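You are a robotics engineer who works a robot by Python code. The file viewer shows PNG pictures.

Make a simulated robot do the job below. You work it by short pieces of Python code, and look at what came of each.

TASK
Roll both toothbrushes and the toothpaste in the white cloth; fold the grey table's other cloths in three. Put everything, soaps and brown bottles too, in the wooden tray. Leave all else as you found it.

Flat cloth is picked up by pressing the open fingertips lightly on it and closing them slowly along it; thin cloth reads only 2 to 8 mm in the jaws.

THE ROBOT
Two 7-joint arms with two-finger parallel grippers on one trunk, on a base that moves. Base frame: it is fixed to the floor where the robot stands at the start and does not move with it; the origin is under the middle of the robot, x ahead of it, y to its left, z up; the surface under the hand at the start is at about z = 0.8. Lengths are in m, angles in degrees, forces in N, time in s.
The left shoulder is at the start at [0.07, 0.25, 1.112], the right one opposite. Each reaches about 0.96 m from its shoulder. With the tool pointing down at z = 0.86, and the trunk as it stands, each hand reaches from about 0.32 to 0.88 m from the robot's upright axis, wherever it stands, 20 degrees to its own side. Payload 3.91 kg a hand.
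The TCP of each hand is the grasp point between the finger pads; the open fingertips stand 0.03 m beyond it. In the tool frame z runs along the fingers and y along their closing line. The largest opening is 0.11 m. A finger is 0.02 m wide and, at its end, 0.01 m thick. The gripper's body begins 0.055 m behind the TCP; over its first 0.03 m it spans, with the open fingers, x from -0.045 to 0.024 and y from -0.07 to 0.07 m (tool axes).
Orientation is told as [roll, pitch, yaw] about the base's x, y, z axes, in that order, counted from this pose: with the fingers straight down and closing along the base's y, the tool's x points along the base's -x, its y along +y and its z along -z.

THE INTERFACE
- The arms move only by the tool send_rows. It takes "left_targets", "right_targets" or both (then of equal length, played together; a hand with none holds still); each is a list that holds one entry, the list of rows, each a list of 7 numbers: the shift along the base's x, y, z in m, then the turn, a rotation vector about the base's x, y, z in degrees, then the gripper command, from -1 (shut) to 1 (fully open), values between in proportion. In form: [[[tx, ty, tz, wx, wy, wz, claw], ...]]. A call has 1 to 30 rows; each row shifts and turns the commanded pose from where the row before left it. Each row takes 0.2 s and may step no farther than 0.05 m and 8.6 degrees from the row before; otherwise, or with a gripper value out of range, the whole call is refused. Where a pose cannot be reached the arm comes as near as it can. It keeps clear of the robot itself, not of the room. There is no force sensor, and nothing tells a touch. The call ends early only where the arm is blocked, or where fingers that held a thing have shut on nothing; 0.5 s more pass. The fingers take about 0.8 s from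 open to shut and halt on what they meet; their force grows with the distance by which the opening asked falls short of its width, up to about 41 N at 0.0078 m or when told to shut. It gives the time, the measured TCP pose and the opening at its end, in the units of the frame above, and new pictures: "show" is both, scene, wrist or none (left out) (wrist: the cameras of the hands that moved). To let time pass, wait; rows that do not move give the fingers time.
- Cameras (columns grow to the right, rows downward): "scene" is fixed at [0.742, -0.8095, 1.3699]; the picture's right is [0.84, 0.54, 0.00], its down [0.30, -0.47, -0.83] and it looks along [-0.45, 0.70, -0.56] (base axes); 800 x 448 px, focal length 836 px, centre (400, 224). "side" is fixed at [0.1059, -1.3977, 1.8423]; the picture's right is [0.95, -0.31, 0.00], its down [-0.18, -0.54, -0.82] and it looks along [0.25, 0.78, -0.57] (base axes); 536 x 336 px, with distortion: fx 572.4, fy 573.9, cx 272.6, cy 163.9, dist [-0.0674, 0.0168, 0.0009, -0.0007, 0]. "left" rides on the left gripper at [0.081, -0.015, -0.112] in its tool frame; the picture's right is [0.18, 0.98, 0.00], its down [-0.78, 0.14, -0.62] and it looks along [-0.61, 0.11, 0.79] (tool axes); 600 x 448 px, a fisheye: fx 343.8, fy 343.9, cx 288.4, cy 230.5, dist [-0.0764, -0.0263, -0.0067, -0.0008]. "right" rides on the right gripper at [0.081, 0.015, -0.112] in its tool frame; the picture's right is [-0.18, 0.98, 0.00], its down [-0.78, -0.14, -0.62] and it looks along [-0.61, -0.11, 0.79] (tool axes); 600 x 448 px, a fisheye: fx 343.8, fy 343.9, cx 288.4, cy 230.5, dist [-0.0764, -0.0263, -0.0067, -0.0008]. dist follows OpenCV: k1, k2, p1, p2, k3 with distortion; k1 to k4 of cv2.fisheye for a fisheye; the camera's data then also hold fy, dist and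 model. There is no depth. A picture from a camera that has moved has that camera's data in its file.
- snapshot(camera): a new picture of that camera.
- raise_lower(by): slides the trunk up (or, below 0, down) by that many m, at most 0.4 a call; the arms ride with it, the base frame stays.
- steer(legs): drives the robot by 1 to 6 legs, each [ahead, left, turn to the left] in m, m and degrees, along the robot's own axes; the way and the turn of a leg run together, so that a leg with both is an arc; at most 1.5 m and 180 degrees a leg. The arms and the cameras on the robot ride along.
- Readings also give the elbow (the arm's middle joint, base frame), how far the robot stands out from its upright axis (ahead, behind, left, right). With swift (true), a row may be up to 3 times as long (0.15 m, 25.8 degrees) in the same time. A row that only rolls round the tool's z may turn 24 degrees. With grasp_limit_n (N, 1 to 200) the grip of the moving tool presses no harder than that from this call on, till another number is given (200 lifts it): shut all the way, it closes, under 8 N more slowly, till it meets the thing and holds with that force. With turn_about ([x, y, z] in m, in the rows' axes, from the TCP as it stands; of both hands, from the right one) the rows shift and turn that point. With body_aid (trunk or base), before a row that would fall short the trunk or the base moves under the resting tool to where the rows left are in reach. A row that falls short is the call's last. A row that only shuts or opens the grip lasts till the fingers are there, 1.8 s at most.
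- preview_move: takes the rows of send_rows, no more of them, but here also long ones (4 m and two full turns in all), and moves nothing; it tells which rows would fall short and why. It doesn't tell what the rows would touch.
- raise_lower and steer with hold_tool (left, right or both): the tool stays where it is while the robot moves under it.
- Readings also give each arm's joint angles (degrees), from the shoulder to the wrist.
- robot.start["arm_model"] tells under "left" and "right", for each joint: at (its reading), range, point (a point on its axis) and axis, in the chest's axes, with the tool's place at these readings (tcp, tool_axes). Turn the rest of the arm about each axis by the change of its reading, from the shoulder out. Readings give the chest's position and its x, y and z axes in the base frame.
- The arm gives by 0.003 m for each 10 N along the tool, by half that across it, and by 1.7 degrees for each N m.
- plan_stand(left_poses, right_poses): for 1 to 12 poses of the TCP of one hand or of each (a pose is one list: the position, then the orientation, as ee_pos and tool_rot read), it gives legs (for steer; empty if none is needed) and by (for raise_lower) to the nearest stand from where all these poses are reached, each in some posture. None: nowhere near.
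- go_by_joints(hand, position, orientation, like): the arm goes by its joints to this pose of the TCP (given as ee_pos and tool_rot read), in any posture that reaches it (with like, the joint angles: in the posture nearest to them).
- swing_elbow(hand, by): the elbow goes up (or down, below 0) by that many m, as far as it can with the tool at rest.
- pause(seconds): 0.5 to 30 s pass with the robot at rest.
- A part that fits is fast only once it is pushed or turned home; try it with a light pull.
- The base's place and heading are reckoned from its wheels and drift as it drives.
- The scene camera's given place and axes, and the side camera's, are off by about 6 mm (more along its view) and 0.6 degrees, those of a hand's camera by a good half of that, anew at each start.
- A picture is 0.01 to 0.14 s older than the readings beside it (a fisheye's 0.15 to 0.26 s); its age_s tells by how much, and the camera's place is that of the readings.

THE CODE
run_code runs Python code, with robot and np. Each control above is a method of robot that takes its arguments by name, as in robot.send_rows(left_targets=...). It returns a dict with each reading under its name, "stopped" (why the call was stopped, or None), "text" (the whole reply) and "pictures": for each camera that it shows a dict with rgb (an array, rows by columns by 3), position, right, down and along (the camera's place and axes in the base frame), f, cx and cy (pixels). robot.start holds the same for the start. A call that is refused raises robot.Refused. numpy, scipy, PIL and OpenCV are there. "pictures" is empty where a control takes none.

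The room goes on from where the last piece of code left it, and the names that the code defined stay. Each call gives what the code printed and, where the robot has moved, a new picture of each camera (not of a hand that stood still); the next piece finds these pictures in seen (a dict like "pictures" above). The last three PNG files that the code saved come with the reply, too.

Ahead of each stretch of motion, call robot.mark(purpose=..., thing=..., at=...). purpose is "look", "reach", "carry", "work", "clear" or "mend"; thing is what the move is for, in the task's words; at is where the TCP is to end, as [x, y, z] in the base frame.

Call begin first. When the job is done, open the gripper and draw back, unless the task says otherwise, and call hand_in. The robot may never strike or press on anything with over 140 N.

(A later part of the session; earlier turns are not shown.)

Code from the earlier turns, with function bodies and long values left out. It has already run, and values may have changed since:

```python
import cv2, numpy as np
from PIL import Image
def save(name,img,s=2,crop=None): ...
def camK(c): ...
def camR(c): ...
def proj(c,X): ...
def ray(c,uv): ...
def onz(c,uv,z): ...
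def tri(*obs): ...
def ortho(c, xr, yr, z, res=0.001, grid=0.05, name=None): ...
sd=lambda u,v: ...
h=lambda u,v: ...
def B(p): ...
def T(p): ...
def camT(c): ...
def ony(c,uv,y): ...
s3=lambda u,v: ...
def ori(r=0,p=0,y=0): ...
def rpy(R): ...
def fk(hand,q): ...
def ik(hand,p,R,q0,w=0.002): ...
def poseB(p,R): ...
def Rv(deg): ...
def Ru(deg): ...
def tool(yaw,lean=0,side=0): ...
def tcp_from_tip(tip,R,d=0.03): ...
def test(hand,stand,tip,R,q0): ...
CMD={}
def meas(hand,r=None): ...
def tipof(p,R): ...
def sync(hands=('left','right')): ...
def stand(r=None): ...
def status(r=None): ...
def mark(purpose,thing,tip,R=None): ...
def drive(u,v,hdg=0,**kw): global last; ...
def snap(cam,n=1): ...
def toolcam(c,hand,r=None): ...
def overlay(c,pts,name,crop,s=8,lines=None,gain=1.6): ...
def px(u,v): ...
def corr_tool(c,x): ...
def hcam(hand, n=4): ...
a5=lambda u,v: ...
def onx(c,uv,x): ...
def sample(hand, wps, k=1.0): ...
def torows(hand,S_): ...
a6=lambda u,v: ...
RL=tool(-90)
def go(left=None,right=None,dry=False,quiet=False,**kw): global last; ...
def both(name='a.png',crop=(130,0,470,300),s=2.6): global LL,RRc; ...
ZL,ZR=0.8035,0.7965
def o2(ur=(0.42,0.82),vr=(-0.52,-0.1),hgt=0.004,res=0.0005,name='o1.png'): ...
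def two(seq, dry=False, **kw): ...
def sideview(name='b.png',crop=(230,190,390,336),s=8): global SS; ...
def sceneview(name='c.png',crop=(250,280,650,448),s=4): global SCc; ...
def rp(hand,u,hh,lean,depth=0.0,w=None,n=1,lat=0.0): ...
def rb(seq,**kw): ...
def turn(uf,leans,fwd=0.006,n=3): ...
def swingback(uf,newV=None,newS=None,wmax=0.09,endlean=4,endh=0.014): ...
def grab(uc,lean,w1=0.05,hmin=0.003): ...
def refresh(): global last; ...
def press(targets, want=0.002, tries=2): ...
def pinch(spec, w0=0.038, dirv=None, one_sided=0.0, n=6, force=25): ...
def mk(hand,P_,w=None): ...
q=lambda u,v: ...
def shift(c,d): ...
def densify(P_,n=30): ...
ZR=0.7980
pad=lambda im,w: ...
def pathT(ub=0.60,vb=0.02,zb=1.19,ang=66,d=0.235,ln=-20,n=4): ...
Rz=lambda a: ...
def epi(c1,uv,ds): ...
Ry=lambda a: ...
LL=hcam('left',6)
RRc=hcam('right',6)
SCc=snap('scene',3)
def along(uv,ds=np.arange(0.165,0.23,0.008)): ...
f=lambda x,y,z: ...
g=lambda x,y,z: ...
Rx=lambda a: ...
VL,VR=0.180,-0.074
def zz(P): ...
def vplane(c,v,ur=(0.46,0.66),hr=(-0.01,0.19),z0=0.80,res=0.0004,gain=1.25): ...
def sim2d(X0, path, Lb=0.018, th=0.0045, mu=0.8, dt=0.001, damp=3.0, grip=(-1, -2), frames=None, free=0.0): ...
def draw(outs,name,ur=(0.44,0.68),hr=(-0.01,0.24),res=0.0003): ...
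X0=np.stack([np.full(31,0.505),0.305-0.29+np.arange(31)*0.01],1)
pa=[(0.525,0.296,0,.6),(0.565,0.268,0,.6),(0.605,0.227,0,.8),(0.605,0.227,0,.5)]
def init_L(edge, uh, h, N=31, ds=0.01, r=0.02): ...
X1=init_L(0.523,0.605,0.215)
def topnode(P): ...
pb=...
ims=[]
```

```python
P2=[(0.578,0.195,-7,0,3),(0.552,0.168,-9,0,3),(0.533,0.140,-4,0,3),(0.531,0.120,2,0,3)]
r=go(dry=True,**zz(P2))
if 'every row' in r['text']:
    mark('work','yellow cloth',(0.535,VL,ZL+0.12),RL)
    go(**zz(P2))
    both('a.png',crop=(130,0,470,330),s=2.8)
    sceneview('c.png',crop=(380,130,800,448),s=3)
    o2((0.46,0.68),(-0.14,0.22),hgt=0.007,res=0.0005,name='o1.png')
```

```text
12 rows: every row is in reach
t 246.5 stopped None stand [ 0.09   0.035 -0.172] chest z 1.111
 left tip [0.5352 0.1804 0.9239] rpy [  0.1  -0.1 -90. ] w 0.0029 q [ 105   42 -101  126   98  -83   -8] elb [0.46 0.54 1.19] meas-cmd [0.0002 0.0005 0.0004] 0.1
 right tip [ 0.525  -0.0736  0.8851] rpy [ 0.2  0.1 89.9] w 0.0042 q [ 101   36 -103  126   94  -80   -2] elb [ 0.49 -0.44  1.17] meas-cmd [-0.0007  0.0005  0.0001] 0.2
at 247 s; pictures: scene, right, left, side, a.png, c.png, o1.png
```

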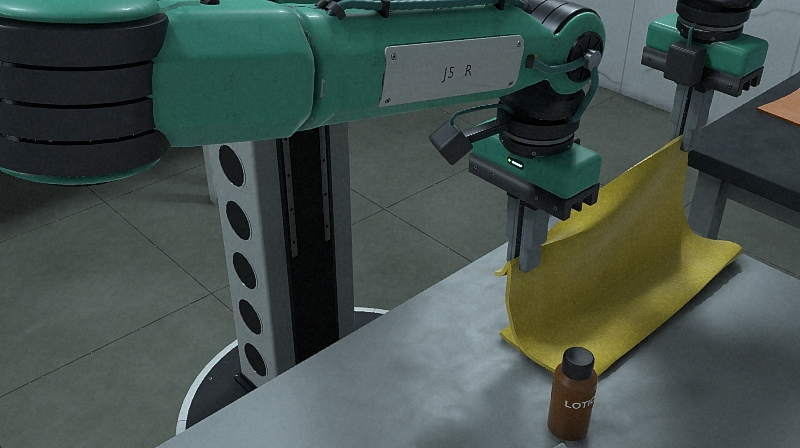

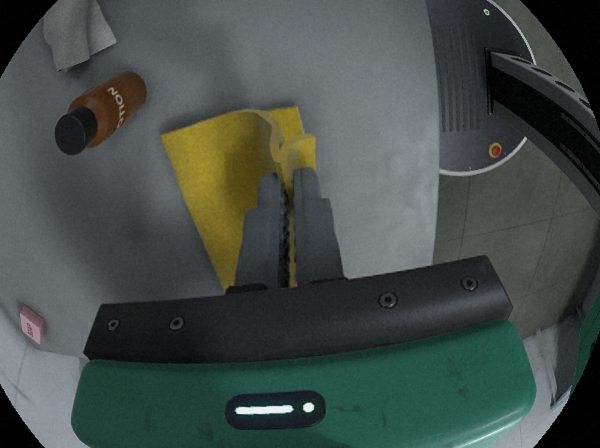

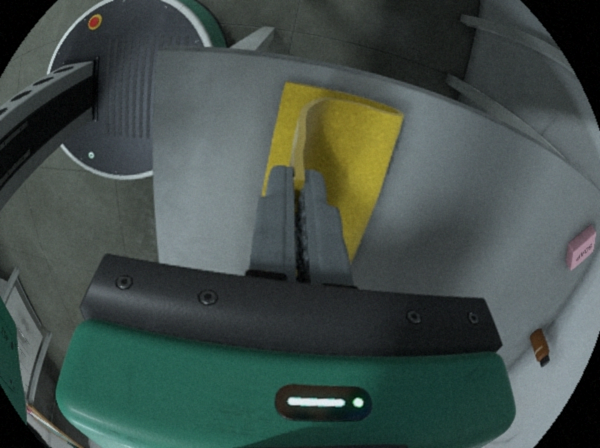

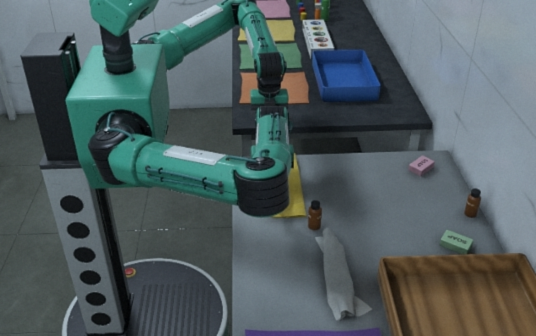

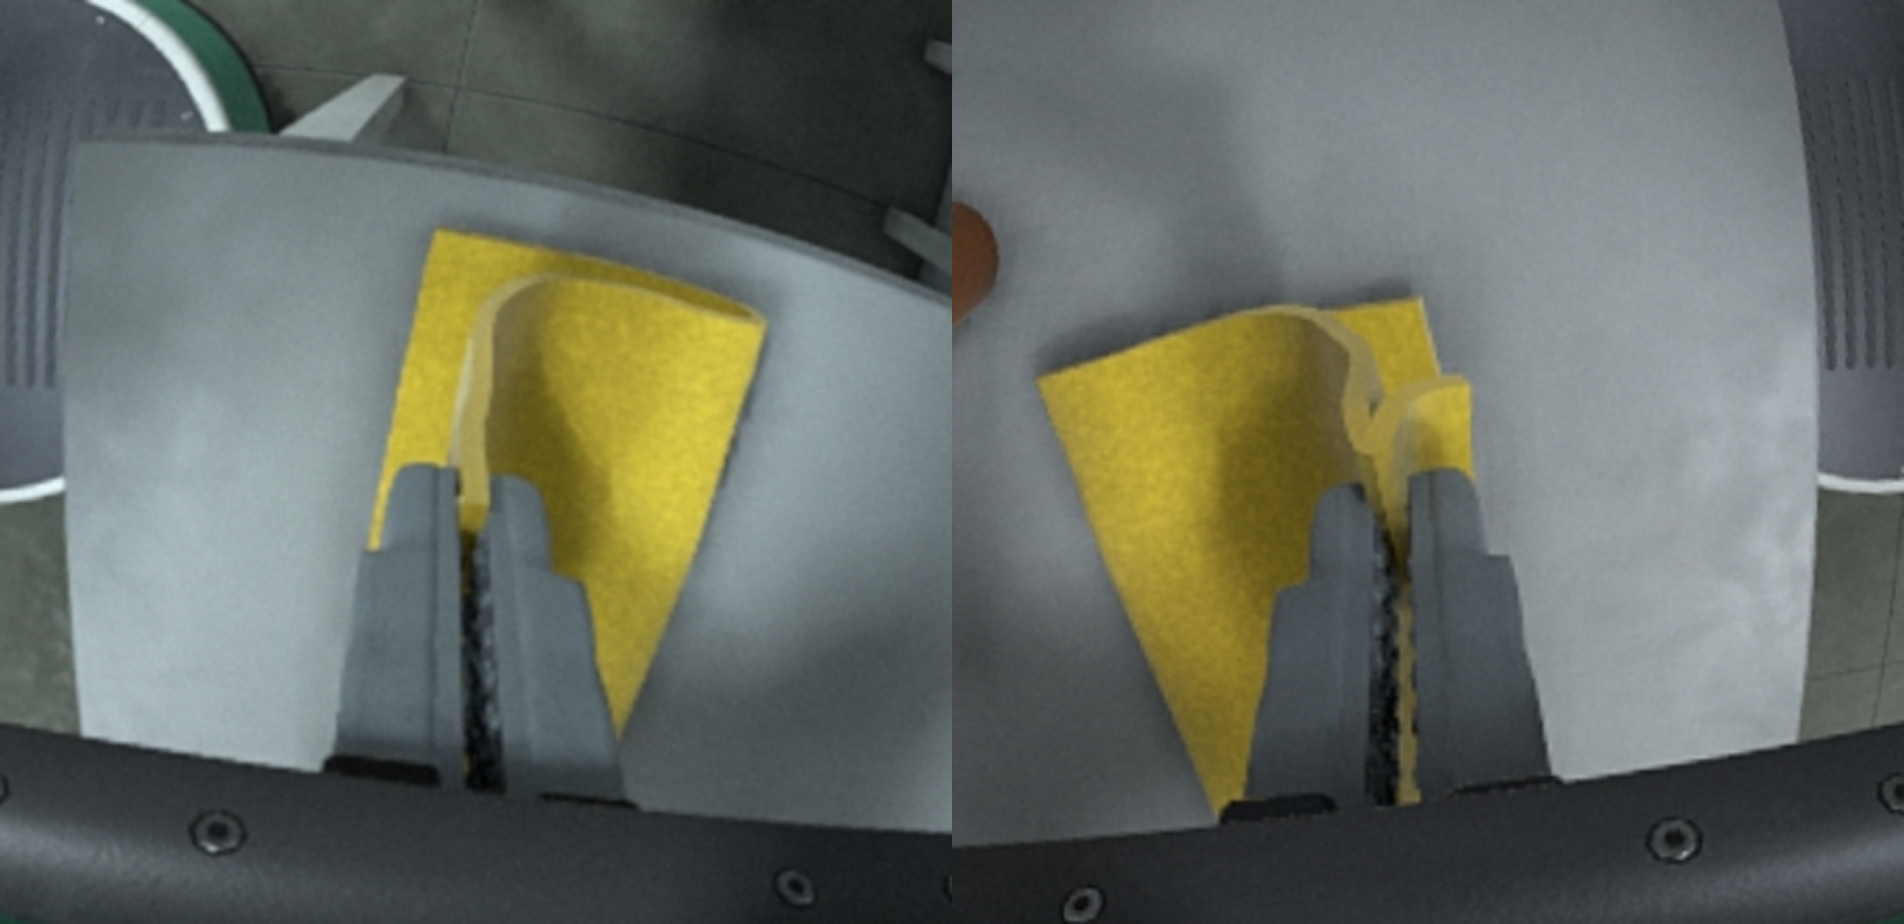

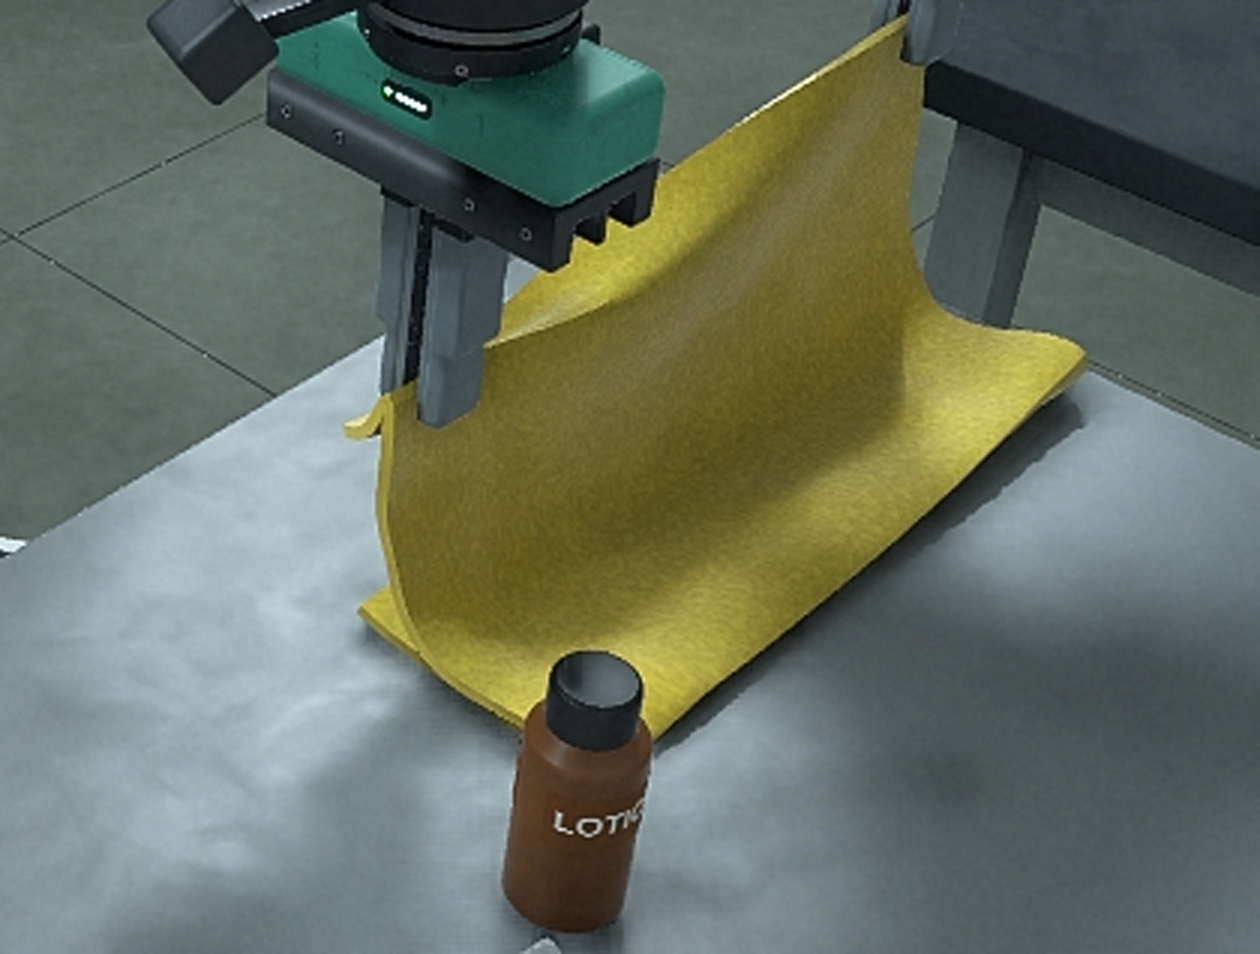

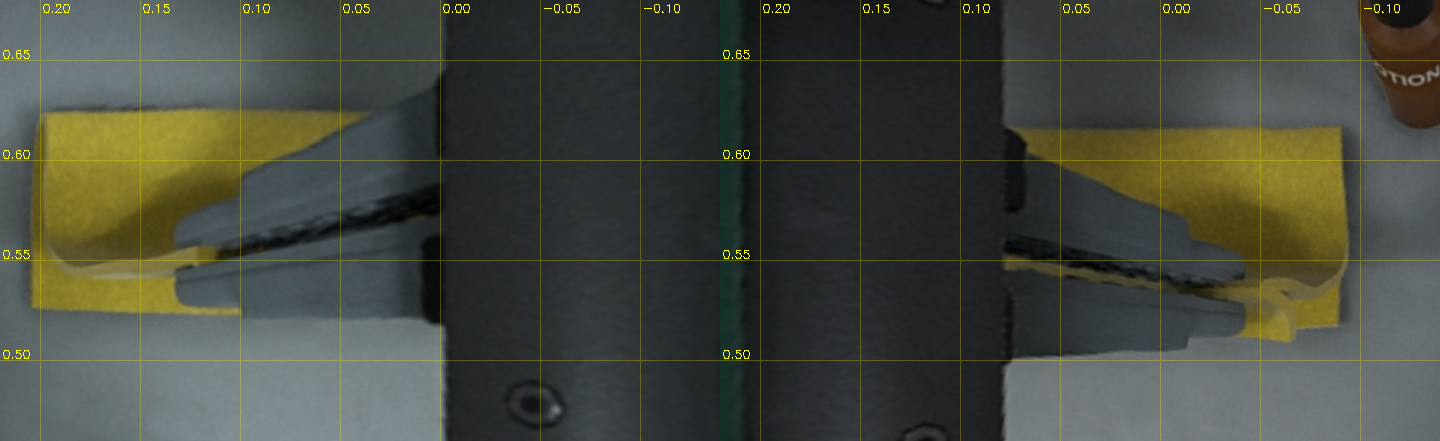

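```python
def lr(Pl,Pr,VL_=None,VR_=None,w=None):
    return dict(left=[((u+0.004,VL if VL_ is None else VL_,ZL+h),tool(-90,ln),w,n) for u,h,ln,n in Pl],right=[((u-0.004,VR if VR_ is None else VR_,ZR+h),tool(90,ln),w,n) for u,h,ln,n in Pr])
Pl=[(0.533,0.106,0,2),(0.553,0.088,12,3),(0.58,0.063,28,3),(0.599,0.039,43,3),(0.608,0.025,52,3)]
Pr=[(0.531,0.074,0,2),(0.545,0.059,12,3),(0.562,0.043,26,3),(0.574,0.030,38,3),(0.580,0.022,45,3)]
r=go(dry=True,**lr(Pl,Pr))
if 'every row' in r['text']:
    mark('work','yellow cloth',(0.612,VL,ZL+0.025),tool(-90,52))
    go(**lr(Pl,Pr))
    both('a.png',crop=(130,0,470,330),s=2.8)
    sceneview('c.png',crop=(380,130,800,448),s=3)
    o2((0.46,0.68),(-0.14,0.22),hgt=0.009,res=0.0005,name='o1.png')
```

```text
14 rows: every row is in reach
t 249.8 stopped None stand [ 0.09   0.035 -0.172] chest z 1.112
 left tip [0.6115 0.1799 0.8288] rpy [-51.9   0.1 -89.9] w 0.0029 q [  85   24 -104   72  129 -108  -41] elb [0.53 0.43 1.07] meas-cmd [-0.0005 -0.0001  0.0003] 0.2
 right tip [ 0.5764 -0.0734  0.8202] rpy [45.1  0.1 89.9] w 0.0042 q [  86   25 -103   84  125  -99  -33] elb [ 0.53 -0.37  1.08] meas-cmd [0.0004 0.0006 0.0002] 0.2
at 250 s; pictures: scene, right, left, side, a.png, c.png, o1.png
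```

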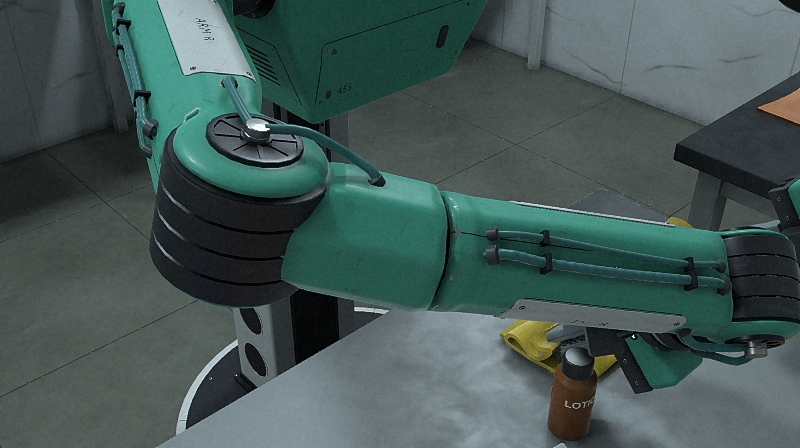

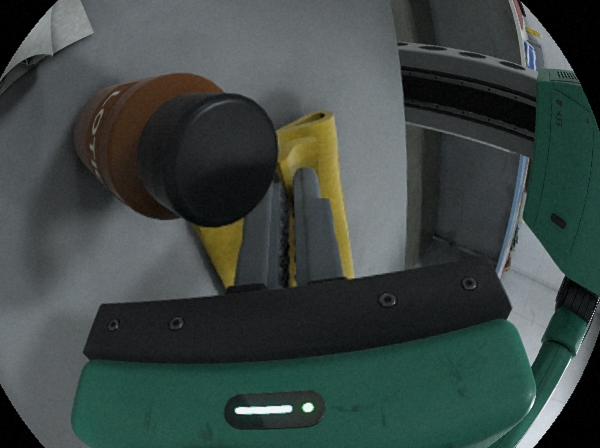

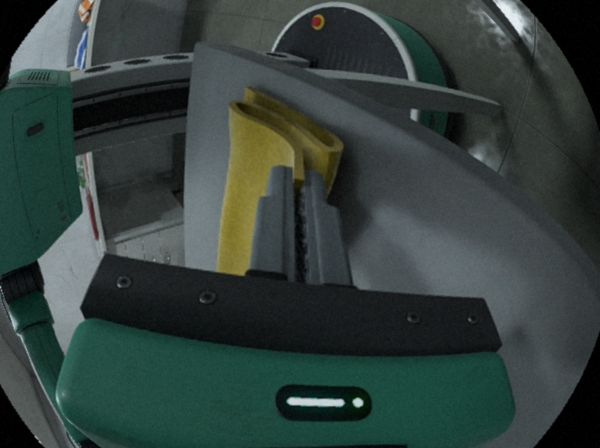

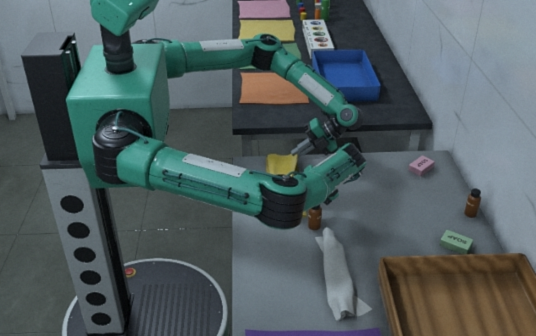

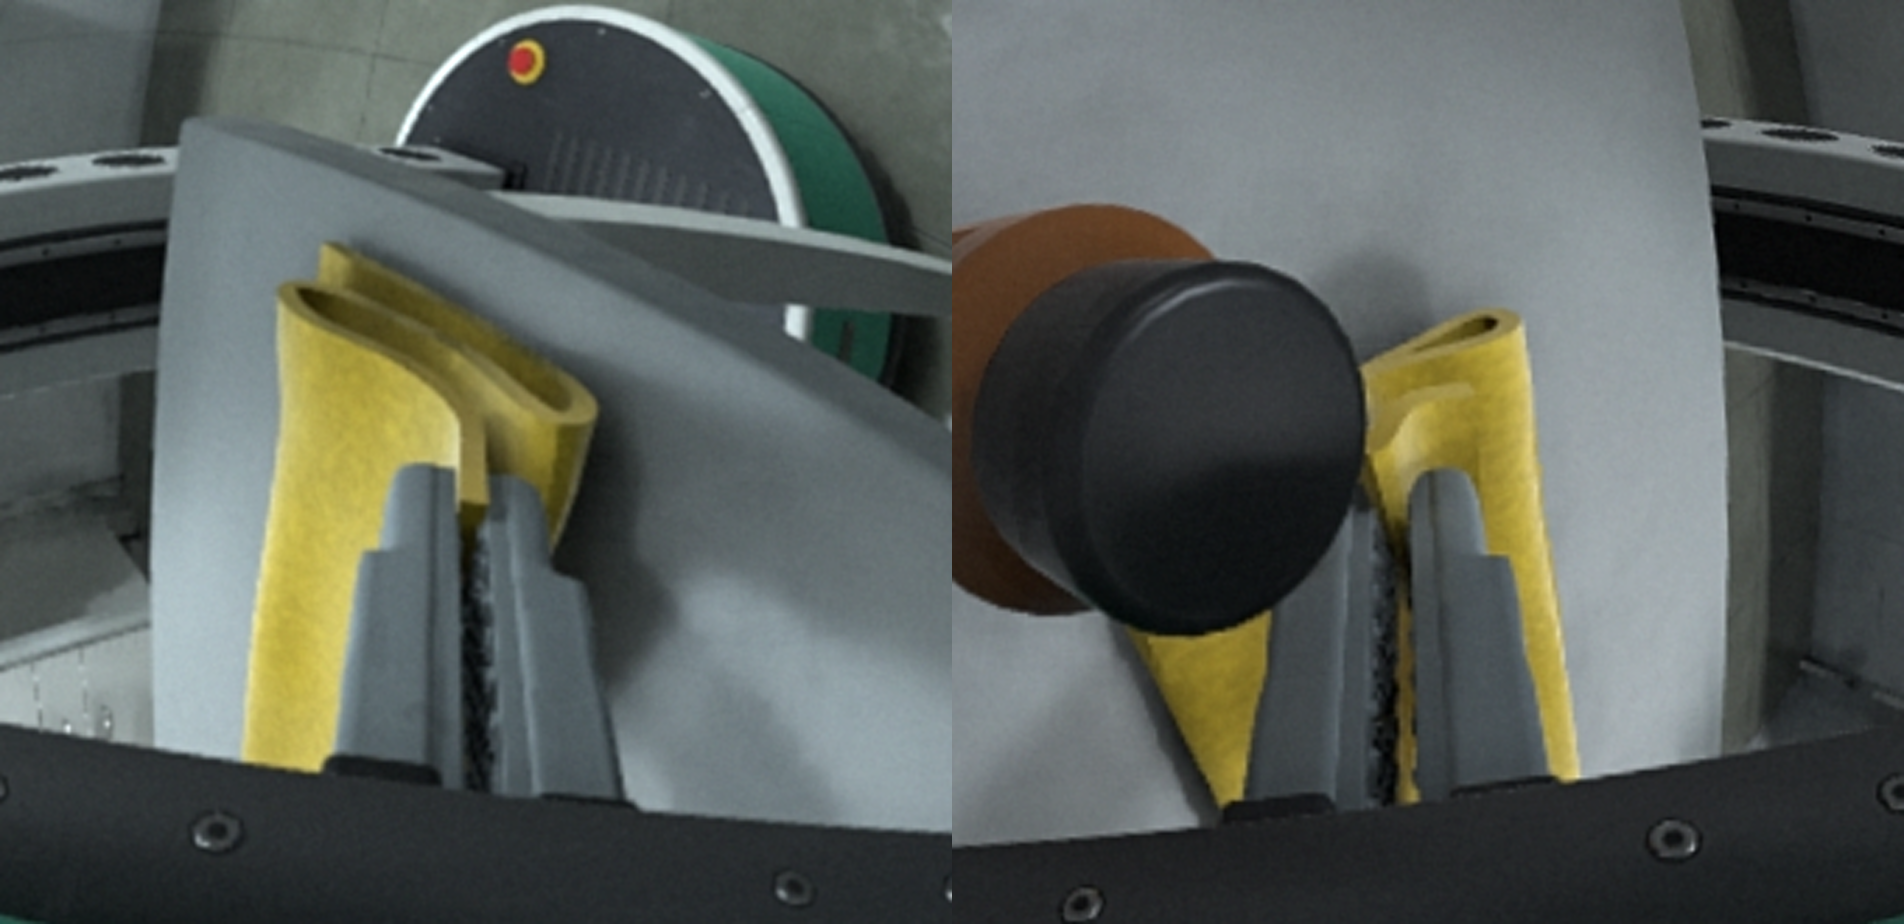

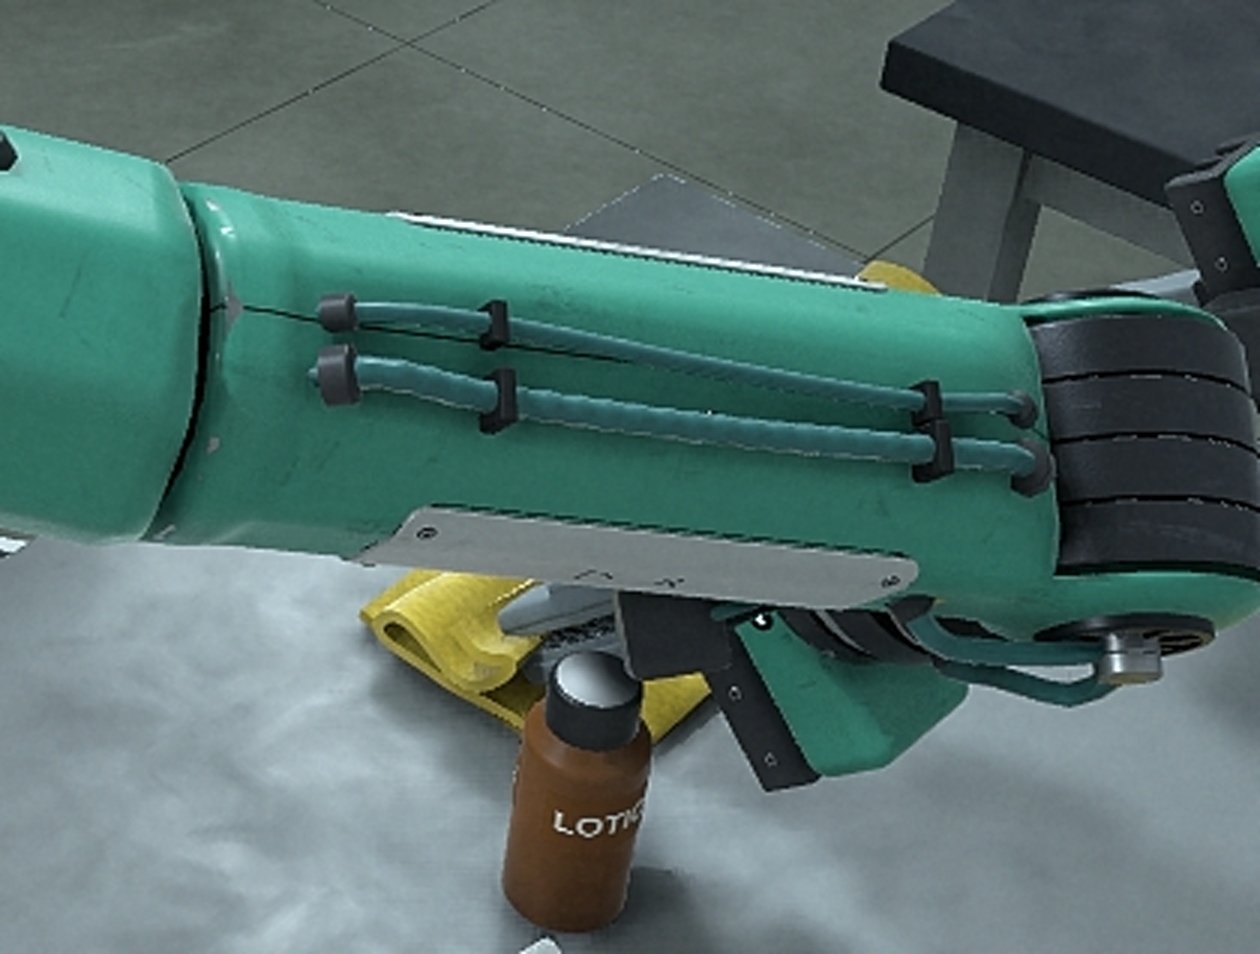

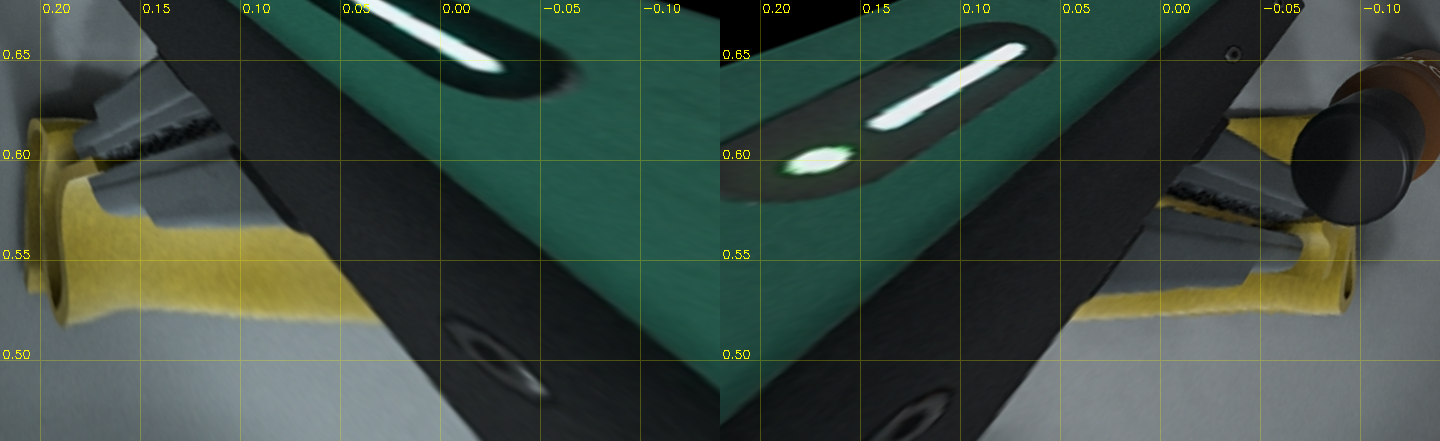

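```python
tl=tipof(*CMD['left']);tr=tipof(*CMD['right'])
ul=np.array([-0.616,0,0.788]);ur_=np.array([-0.707,0,0.707]);bl=np.array([0.788,0,0.616]);br=np.array([0.707,0,0.707])
mark('clear','yellow cloth',tl+ul*0.008+bl*0.03,CMD['left'][1])
go(left=[(tl+ul*0.008,None,0.02,2),(tl+ul*0.008+bl*0.03,None,None,3)],
   right=[(tr+ur_*0.010,None,0.024,2),(tr+ur_*0.018,None,0.04,2)])
both('a.png',crop=(130,0,470,330),s=2.8)
sceneview('c.png',crop=(460,260,700,448),s=5)
```

```text
t 251.4 stopped None stand [ 0.09   0.035 -0.172] chest z 1.112
 left tip [0.6308 0.1795 0.8535] rpy [-52.    0.1 -89.9] w 0.0198 q [  87   23 -104   68  130 -112  -42] elb [0.54 0.42 1.09] meas-cmd [ 0.0001 -0.0005  0.0002] 0.2
 right tip [ 0.5631 -0.0739  0.8327] rpy [45.   0.2 89.9] w 0.0398 q [  87   27 -104   87  126  -98  -31] elb [ 0.52 -0.38  1.09] meas-cmd [-0.0001  0.0001 -0.    ] 0.2
at 251 s; pictures: scene, right, left, side, a.png, c.png
```

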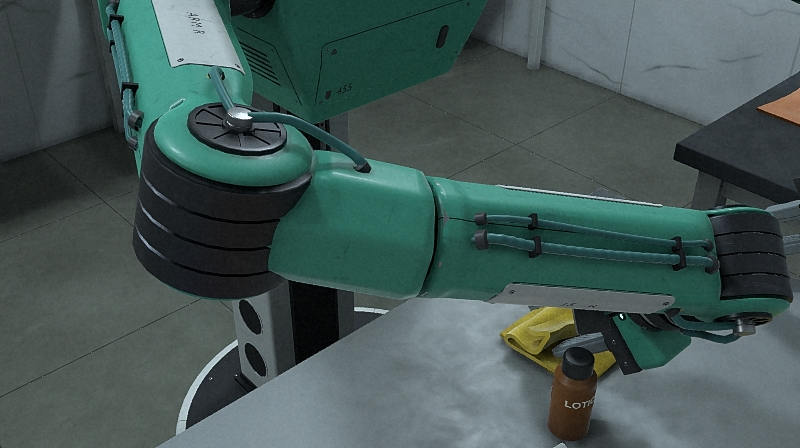

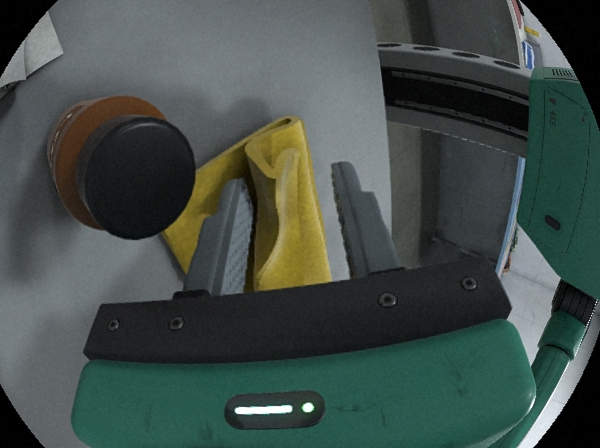

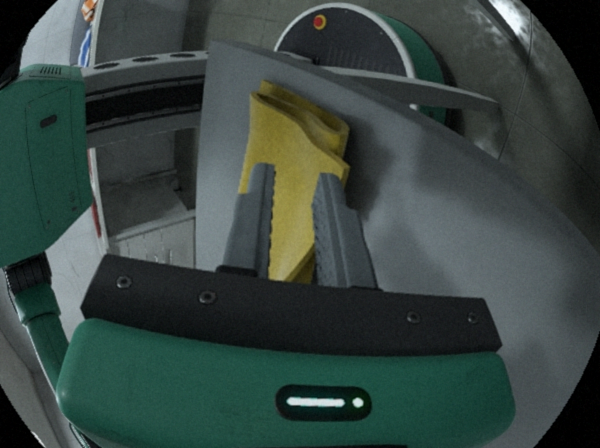

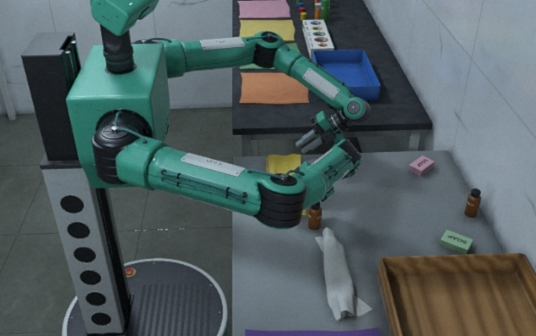

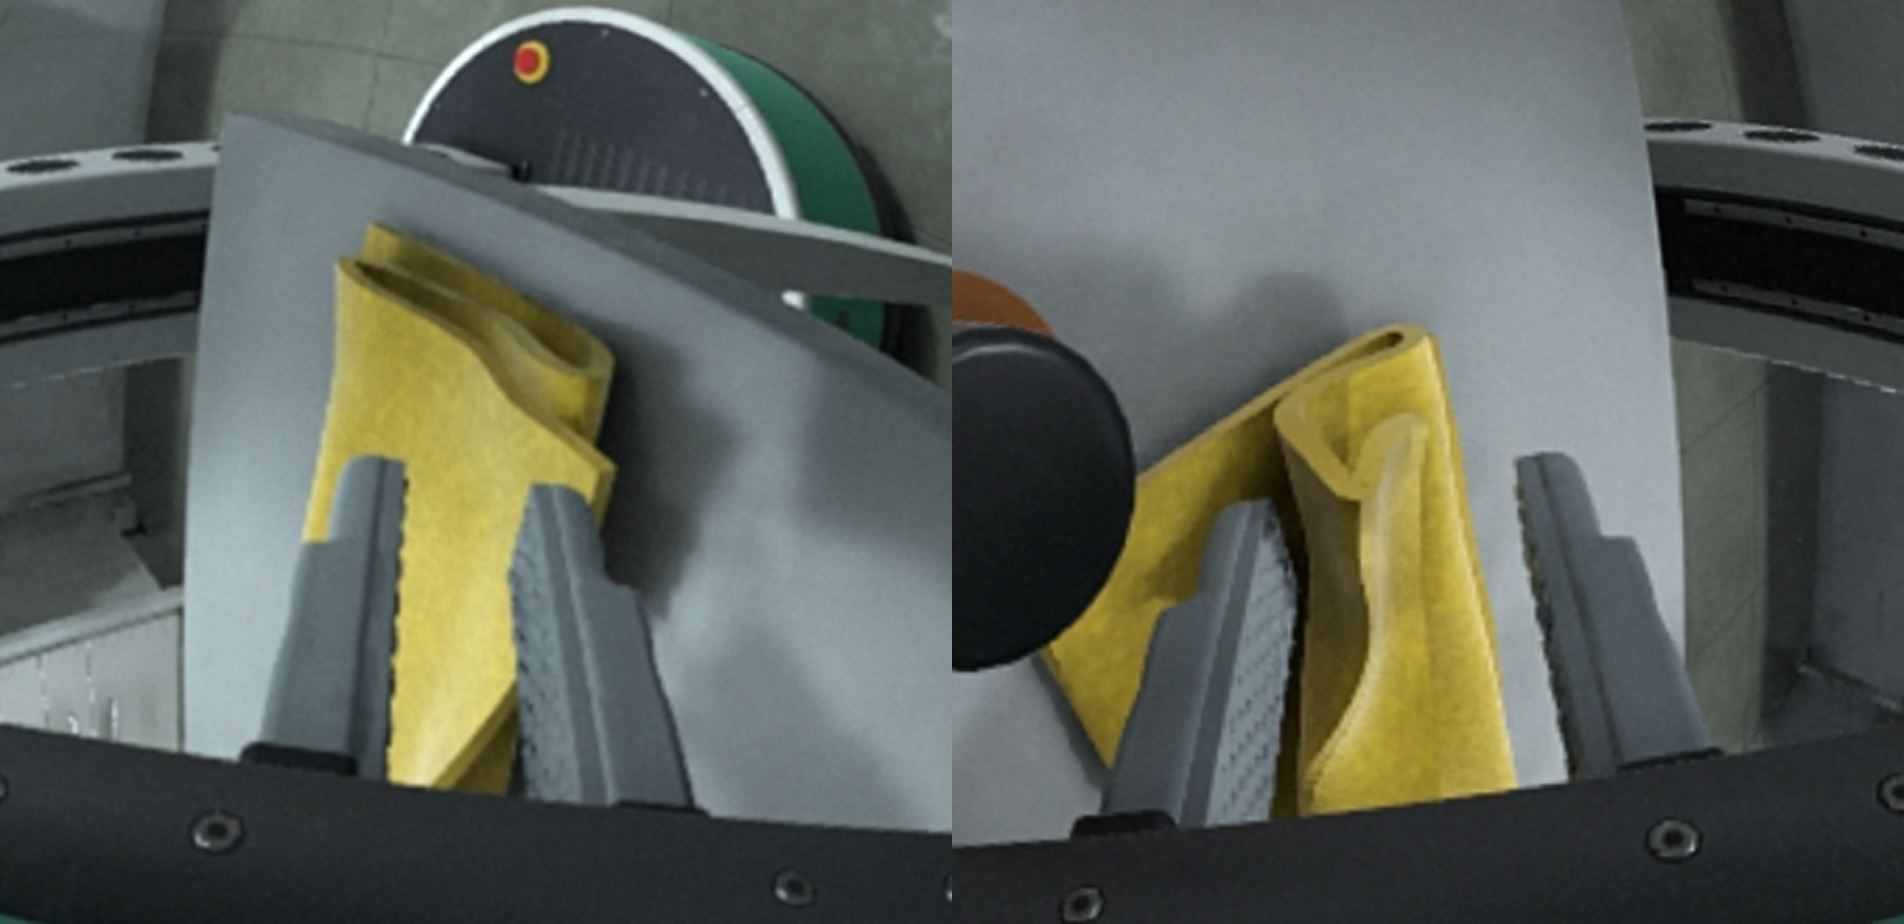

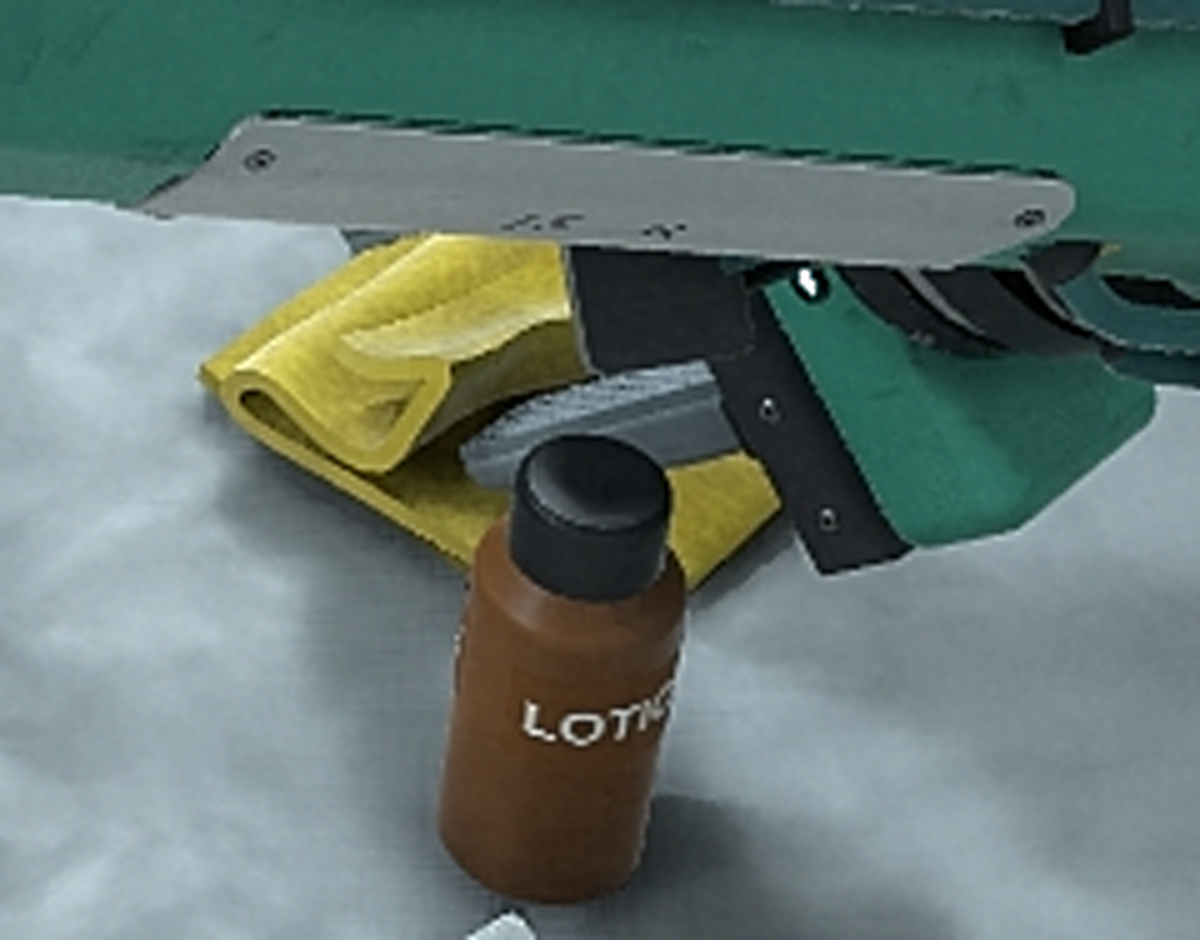

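```python
Image.fromarray(np.hstack([vplane(SCc,-0.098,ur=(0.49,0.65),hr=(-0.01,0.09),res=0.0002),vplane(RRc,-0.094,ur=(0.49,0.65),hr=(-0.01,0.09),res=0.0002,z0=ZR)])).save('p.png')
for a,b in [((460+345/5,260+342/5),(130+(1425-952)/2.8,420/2.8)),((460+440/5,260+368/5),(130+(1358-952)/2.8,495/2.8)),((460+378/5,260+470/5),(130+(1280-952)/2.8,410/2.8)),((460+226/5,260+385/5),(130+(1420-952)/2.8,328/2.8))]:
    print(tri((SCc,a),(RRc,b)))
```

```text
(array([ 0.5523, -0.089 ,  0.8305]), array([0.0009, 0.0009]))
(array([ 0.5722, -0.0854,  0.8342]), array([0.0007, 0.0007]))
(array([ 0.5654, -0.0923,  0.8078]), array([0.001, 0.001]))
(array([ 0.5285, -0.0945,  0.8075]), array([0.0012, 0.0012]))
at 251 s; pictures: p.png
```

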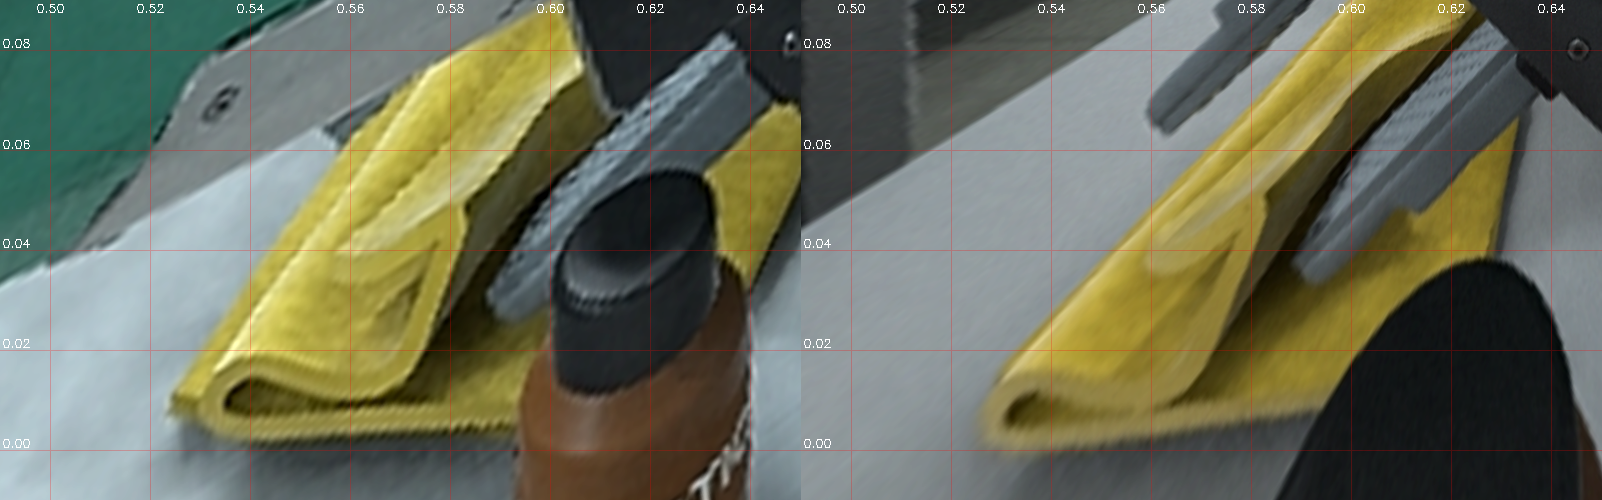

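```python
def nearf(u,h,ln,w,n,v=-0.076):
    a=np.radians(ln);return ((u+w/2*np.cos(a),v,ZR+h-w/2*np.sin(a)),tool(90,ln),w,n)
W=[nearf(0.548,0.052,25,0.048,3),nearf(0.538,0.046,0,0.066,3),nearf(0.540,0.024,-8,0.07,3),nearf(0.560,0.021,-8,0.07,2),nearf(0.577,0.021,-8,0.07,2),nearf(0.592,0.025,-8,0.07,2),nearf(0.606,0.021,-8,0.07,2),nearf(0.612,0.016,-8,0.07,2)]
WL=[((0.62,0.17,0.90),tool(-90,30),None,4),((0.60,0.14,0.95),tool(-90,0),0.04,6)]
r=go(right=W,left=WL,dry=True)
if 'every row' in r['text']:
    mark('work','yellow cloth',W[-1][0],W[-1][1])
    go(right=W,left=WL)
    both('a.png',crop=(130,0,470,330),s=2.8)
    sceneview('c.png',crop=(460,200,800,448),s=4)
```

```text
22 rows: every row is in reach
t 256.0 stopped None stand [ 0.09   0.035 -0.172] chest z 1.1112
 left tip [0.6    0.1396 0.9504] rpy [ -0.2  -0.1 -89.9] w 0.0398 q [ 107   34 -101  112  103  -84  -14] elb [0.49 0.49 1.21] meas-cmd [ 0.0001 -0.0004  0.0004] 0.3
 right tip [ 0.6465 -0.0755  0.8194] rpy [-7.8  0.2 89.9] w 0.0689 q [  96   33 -108  109   82  -73  -12] elb [ 0.5  -0.42  1.14] meas-cmd [-0.0001  0.0006  0.0005] 0.3
at 256 s; pictures: scene, right, left, side, a.png, c.png
```

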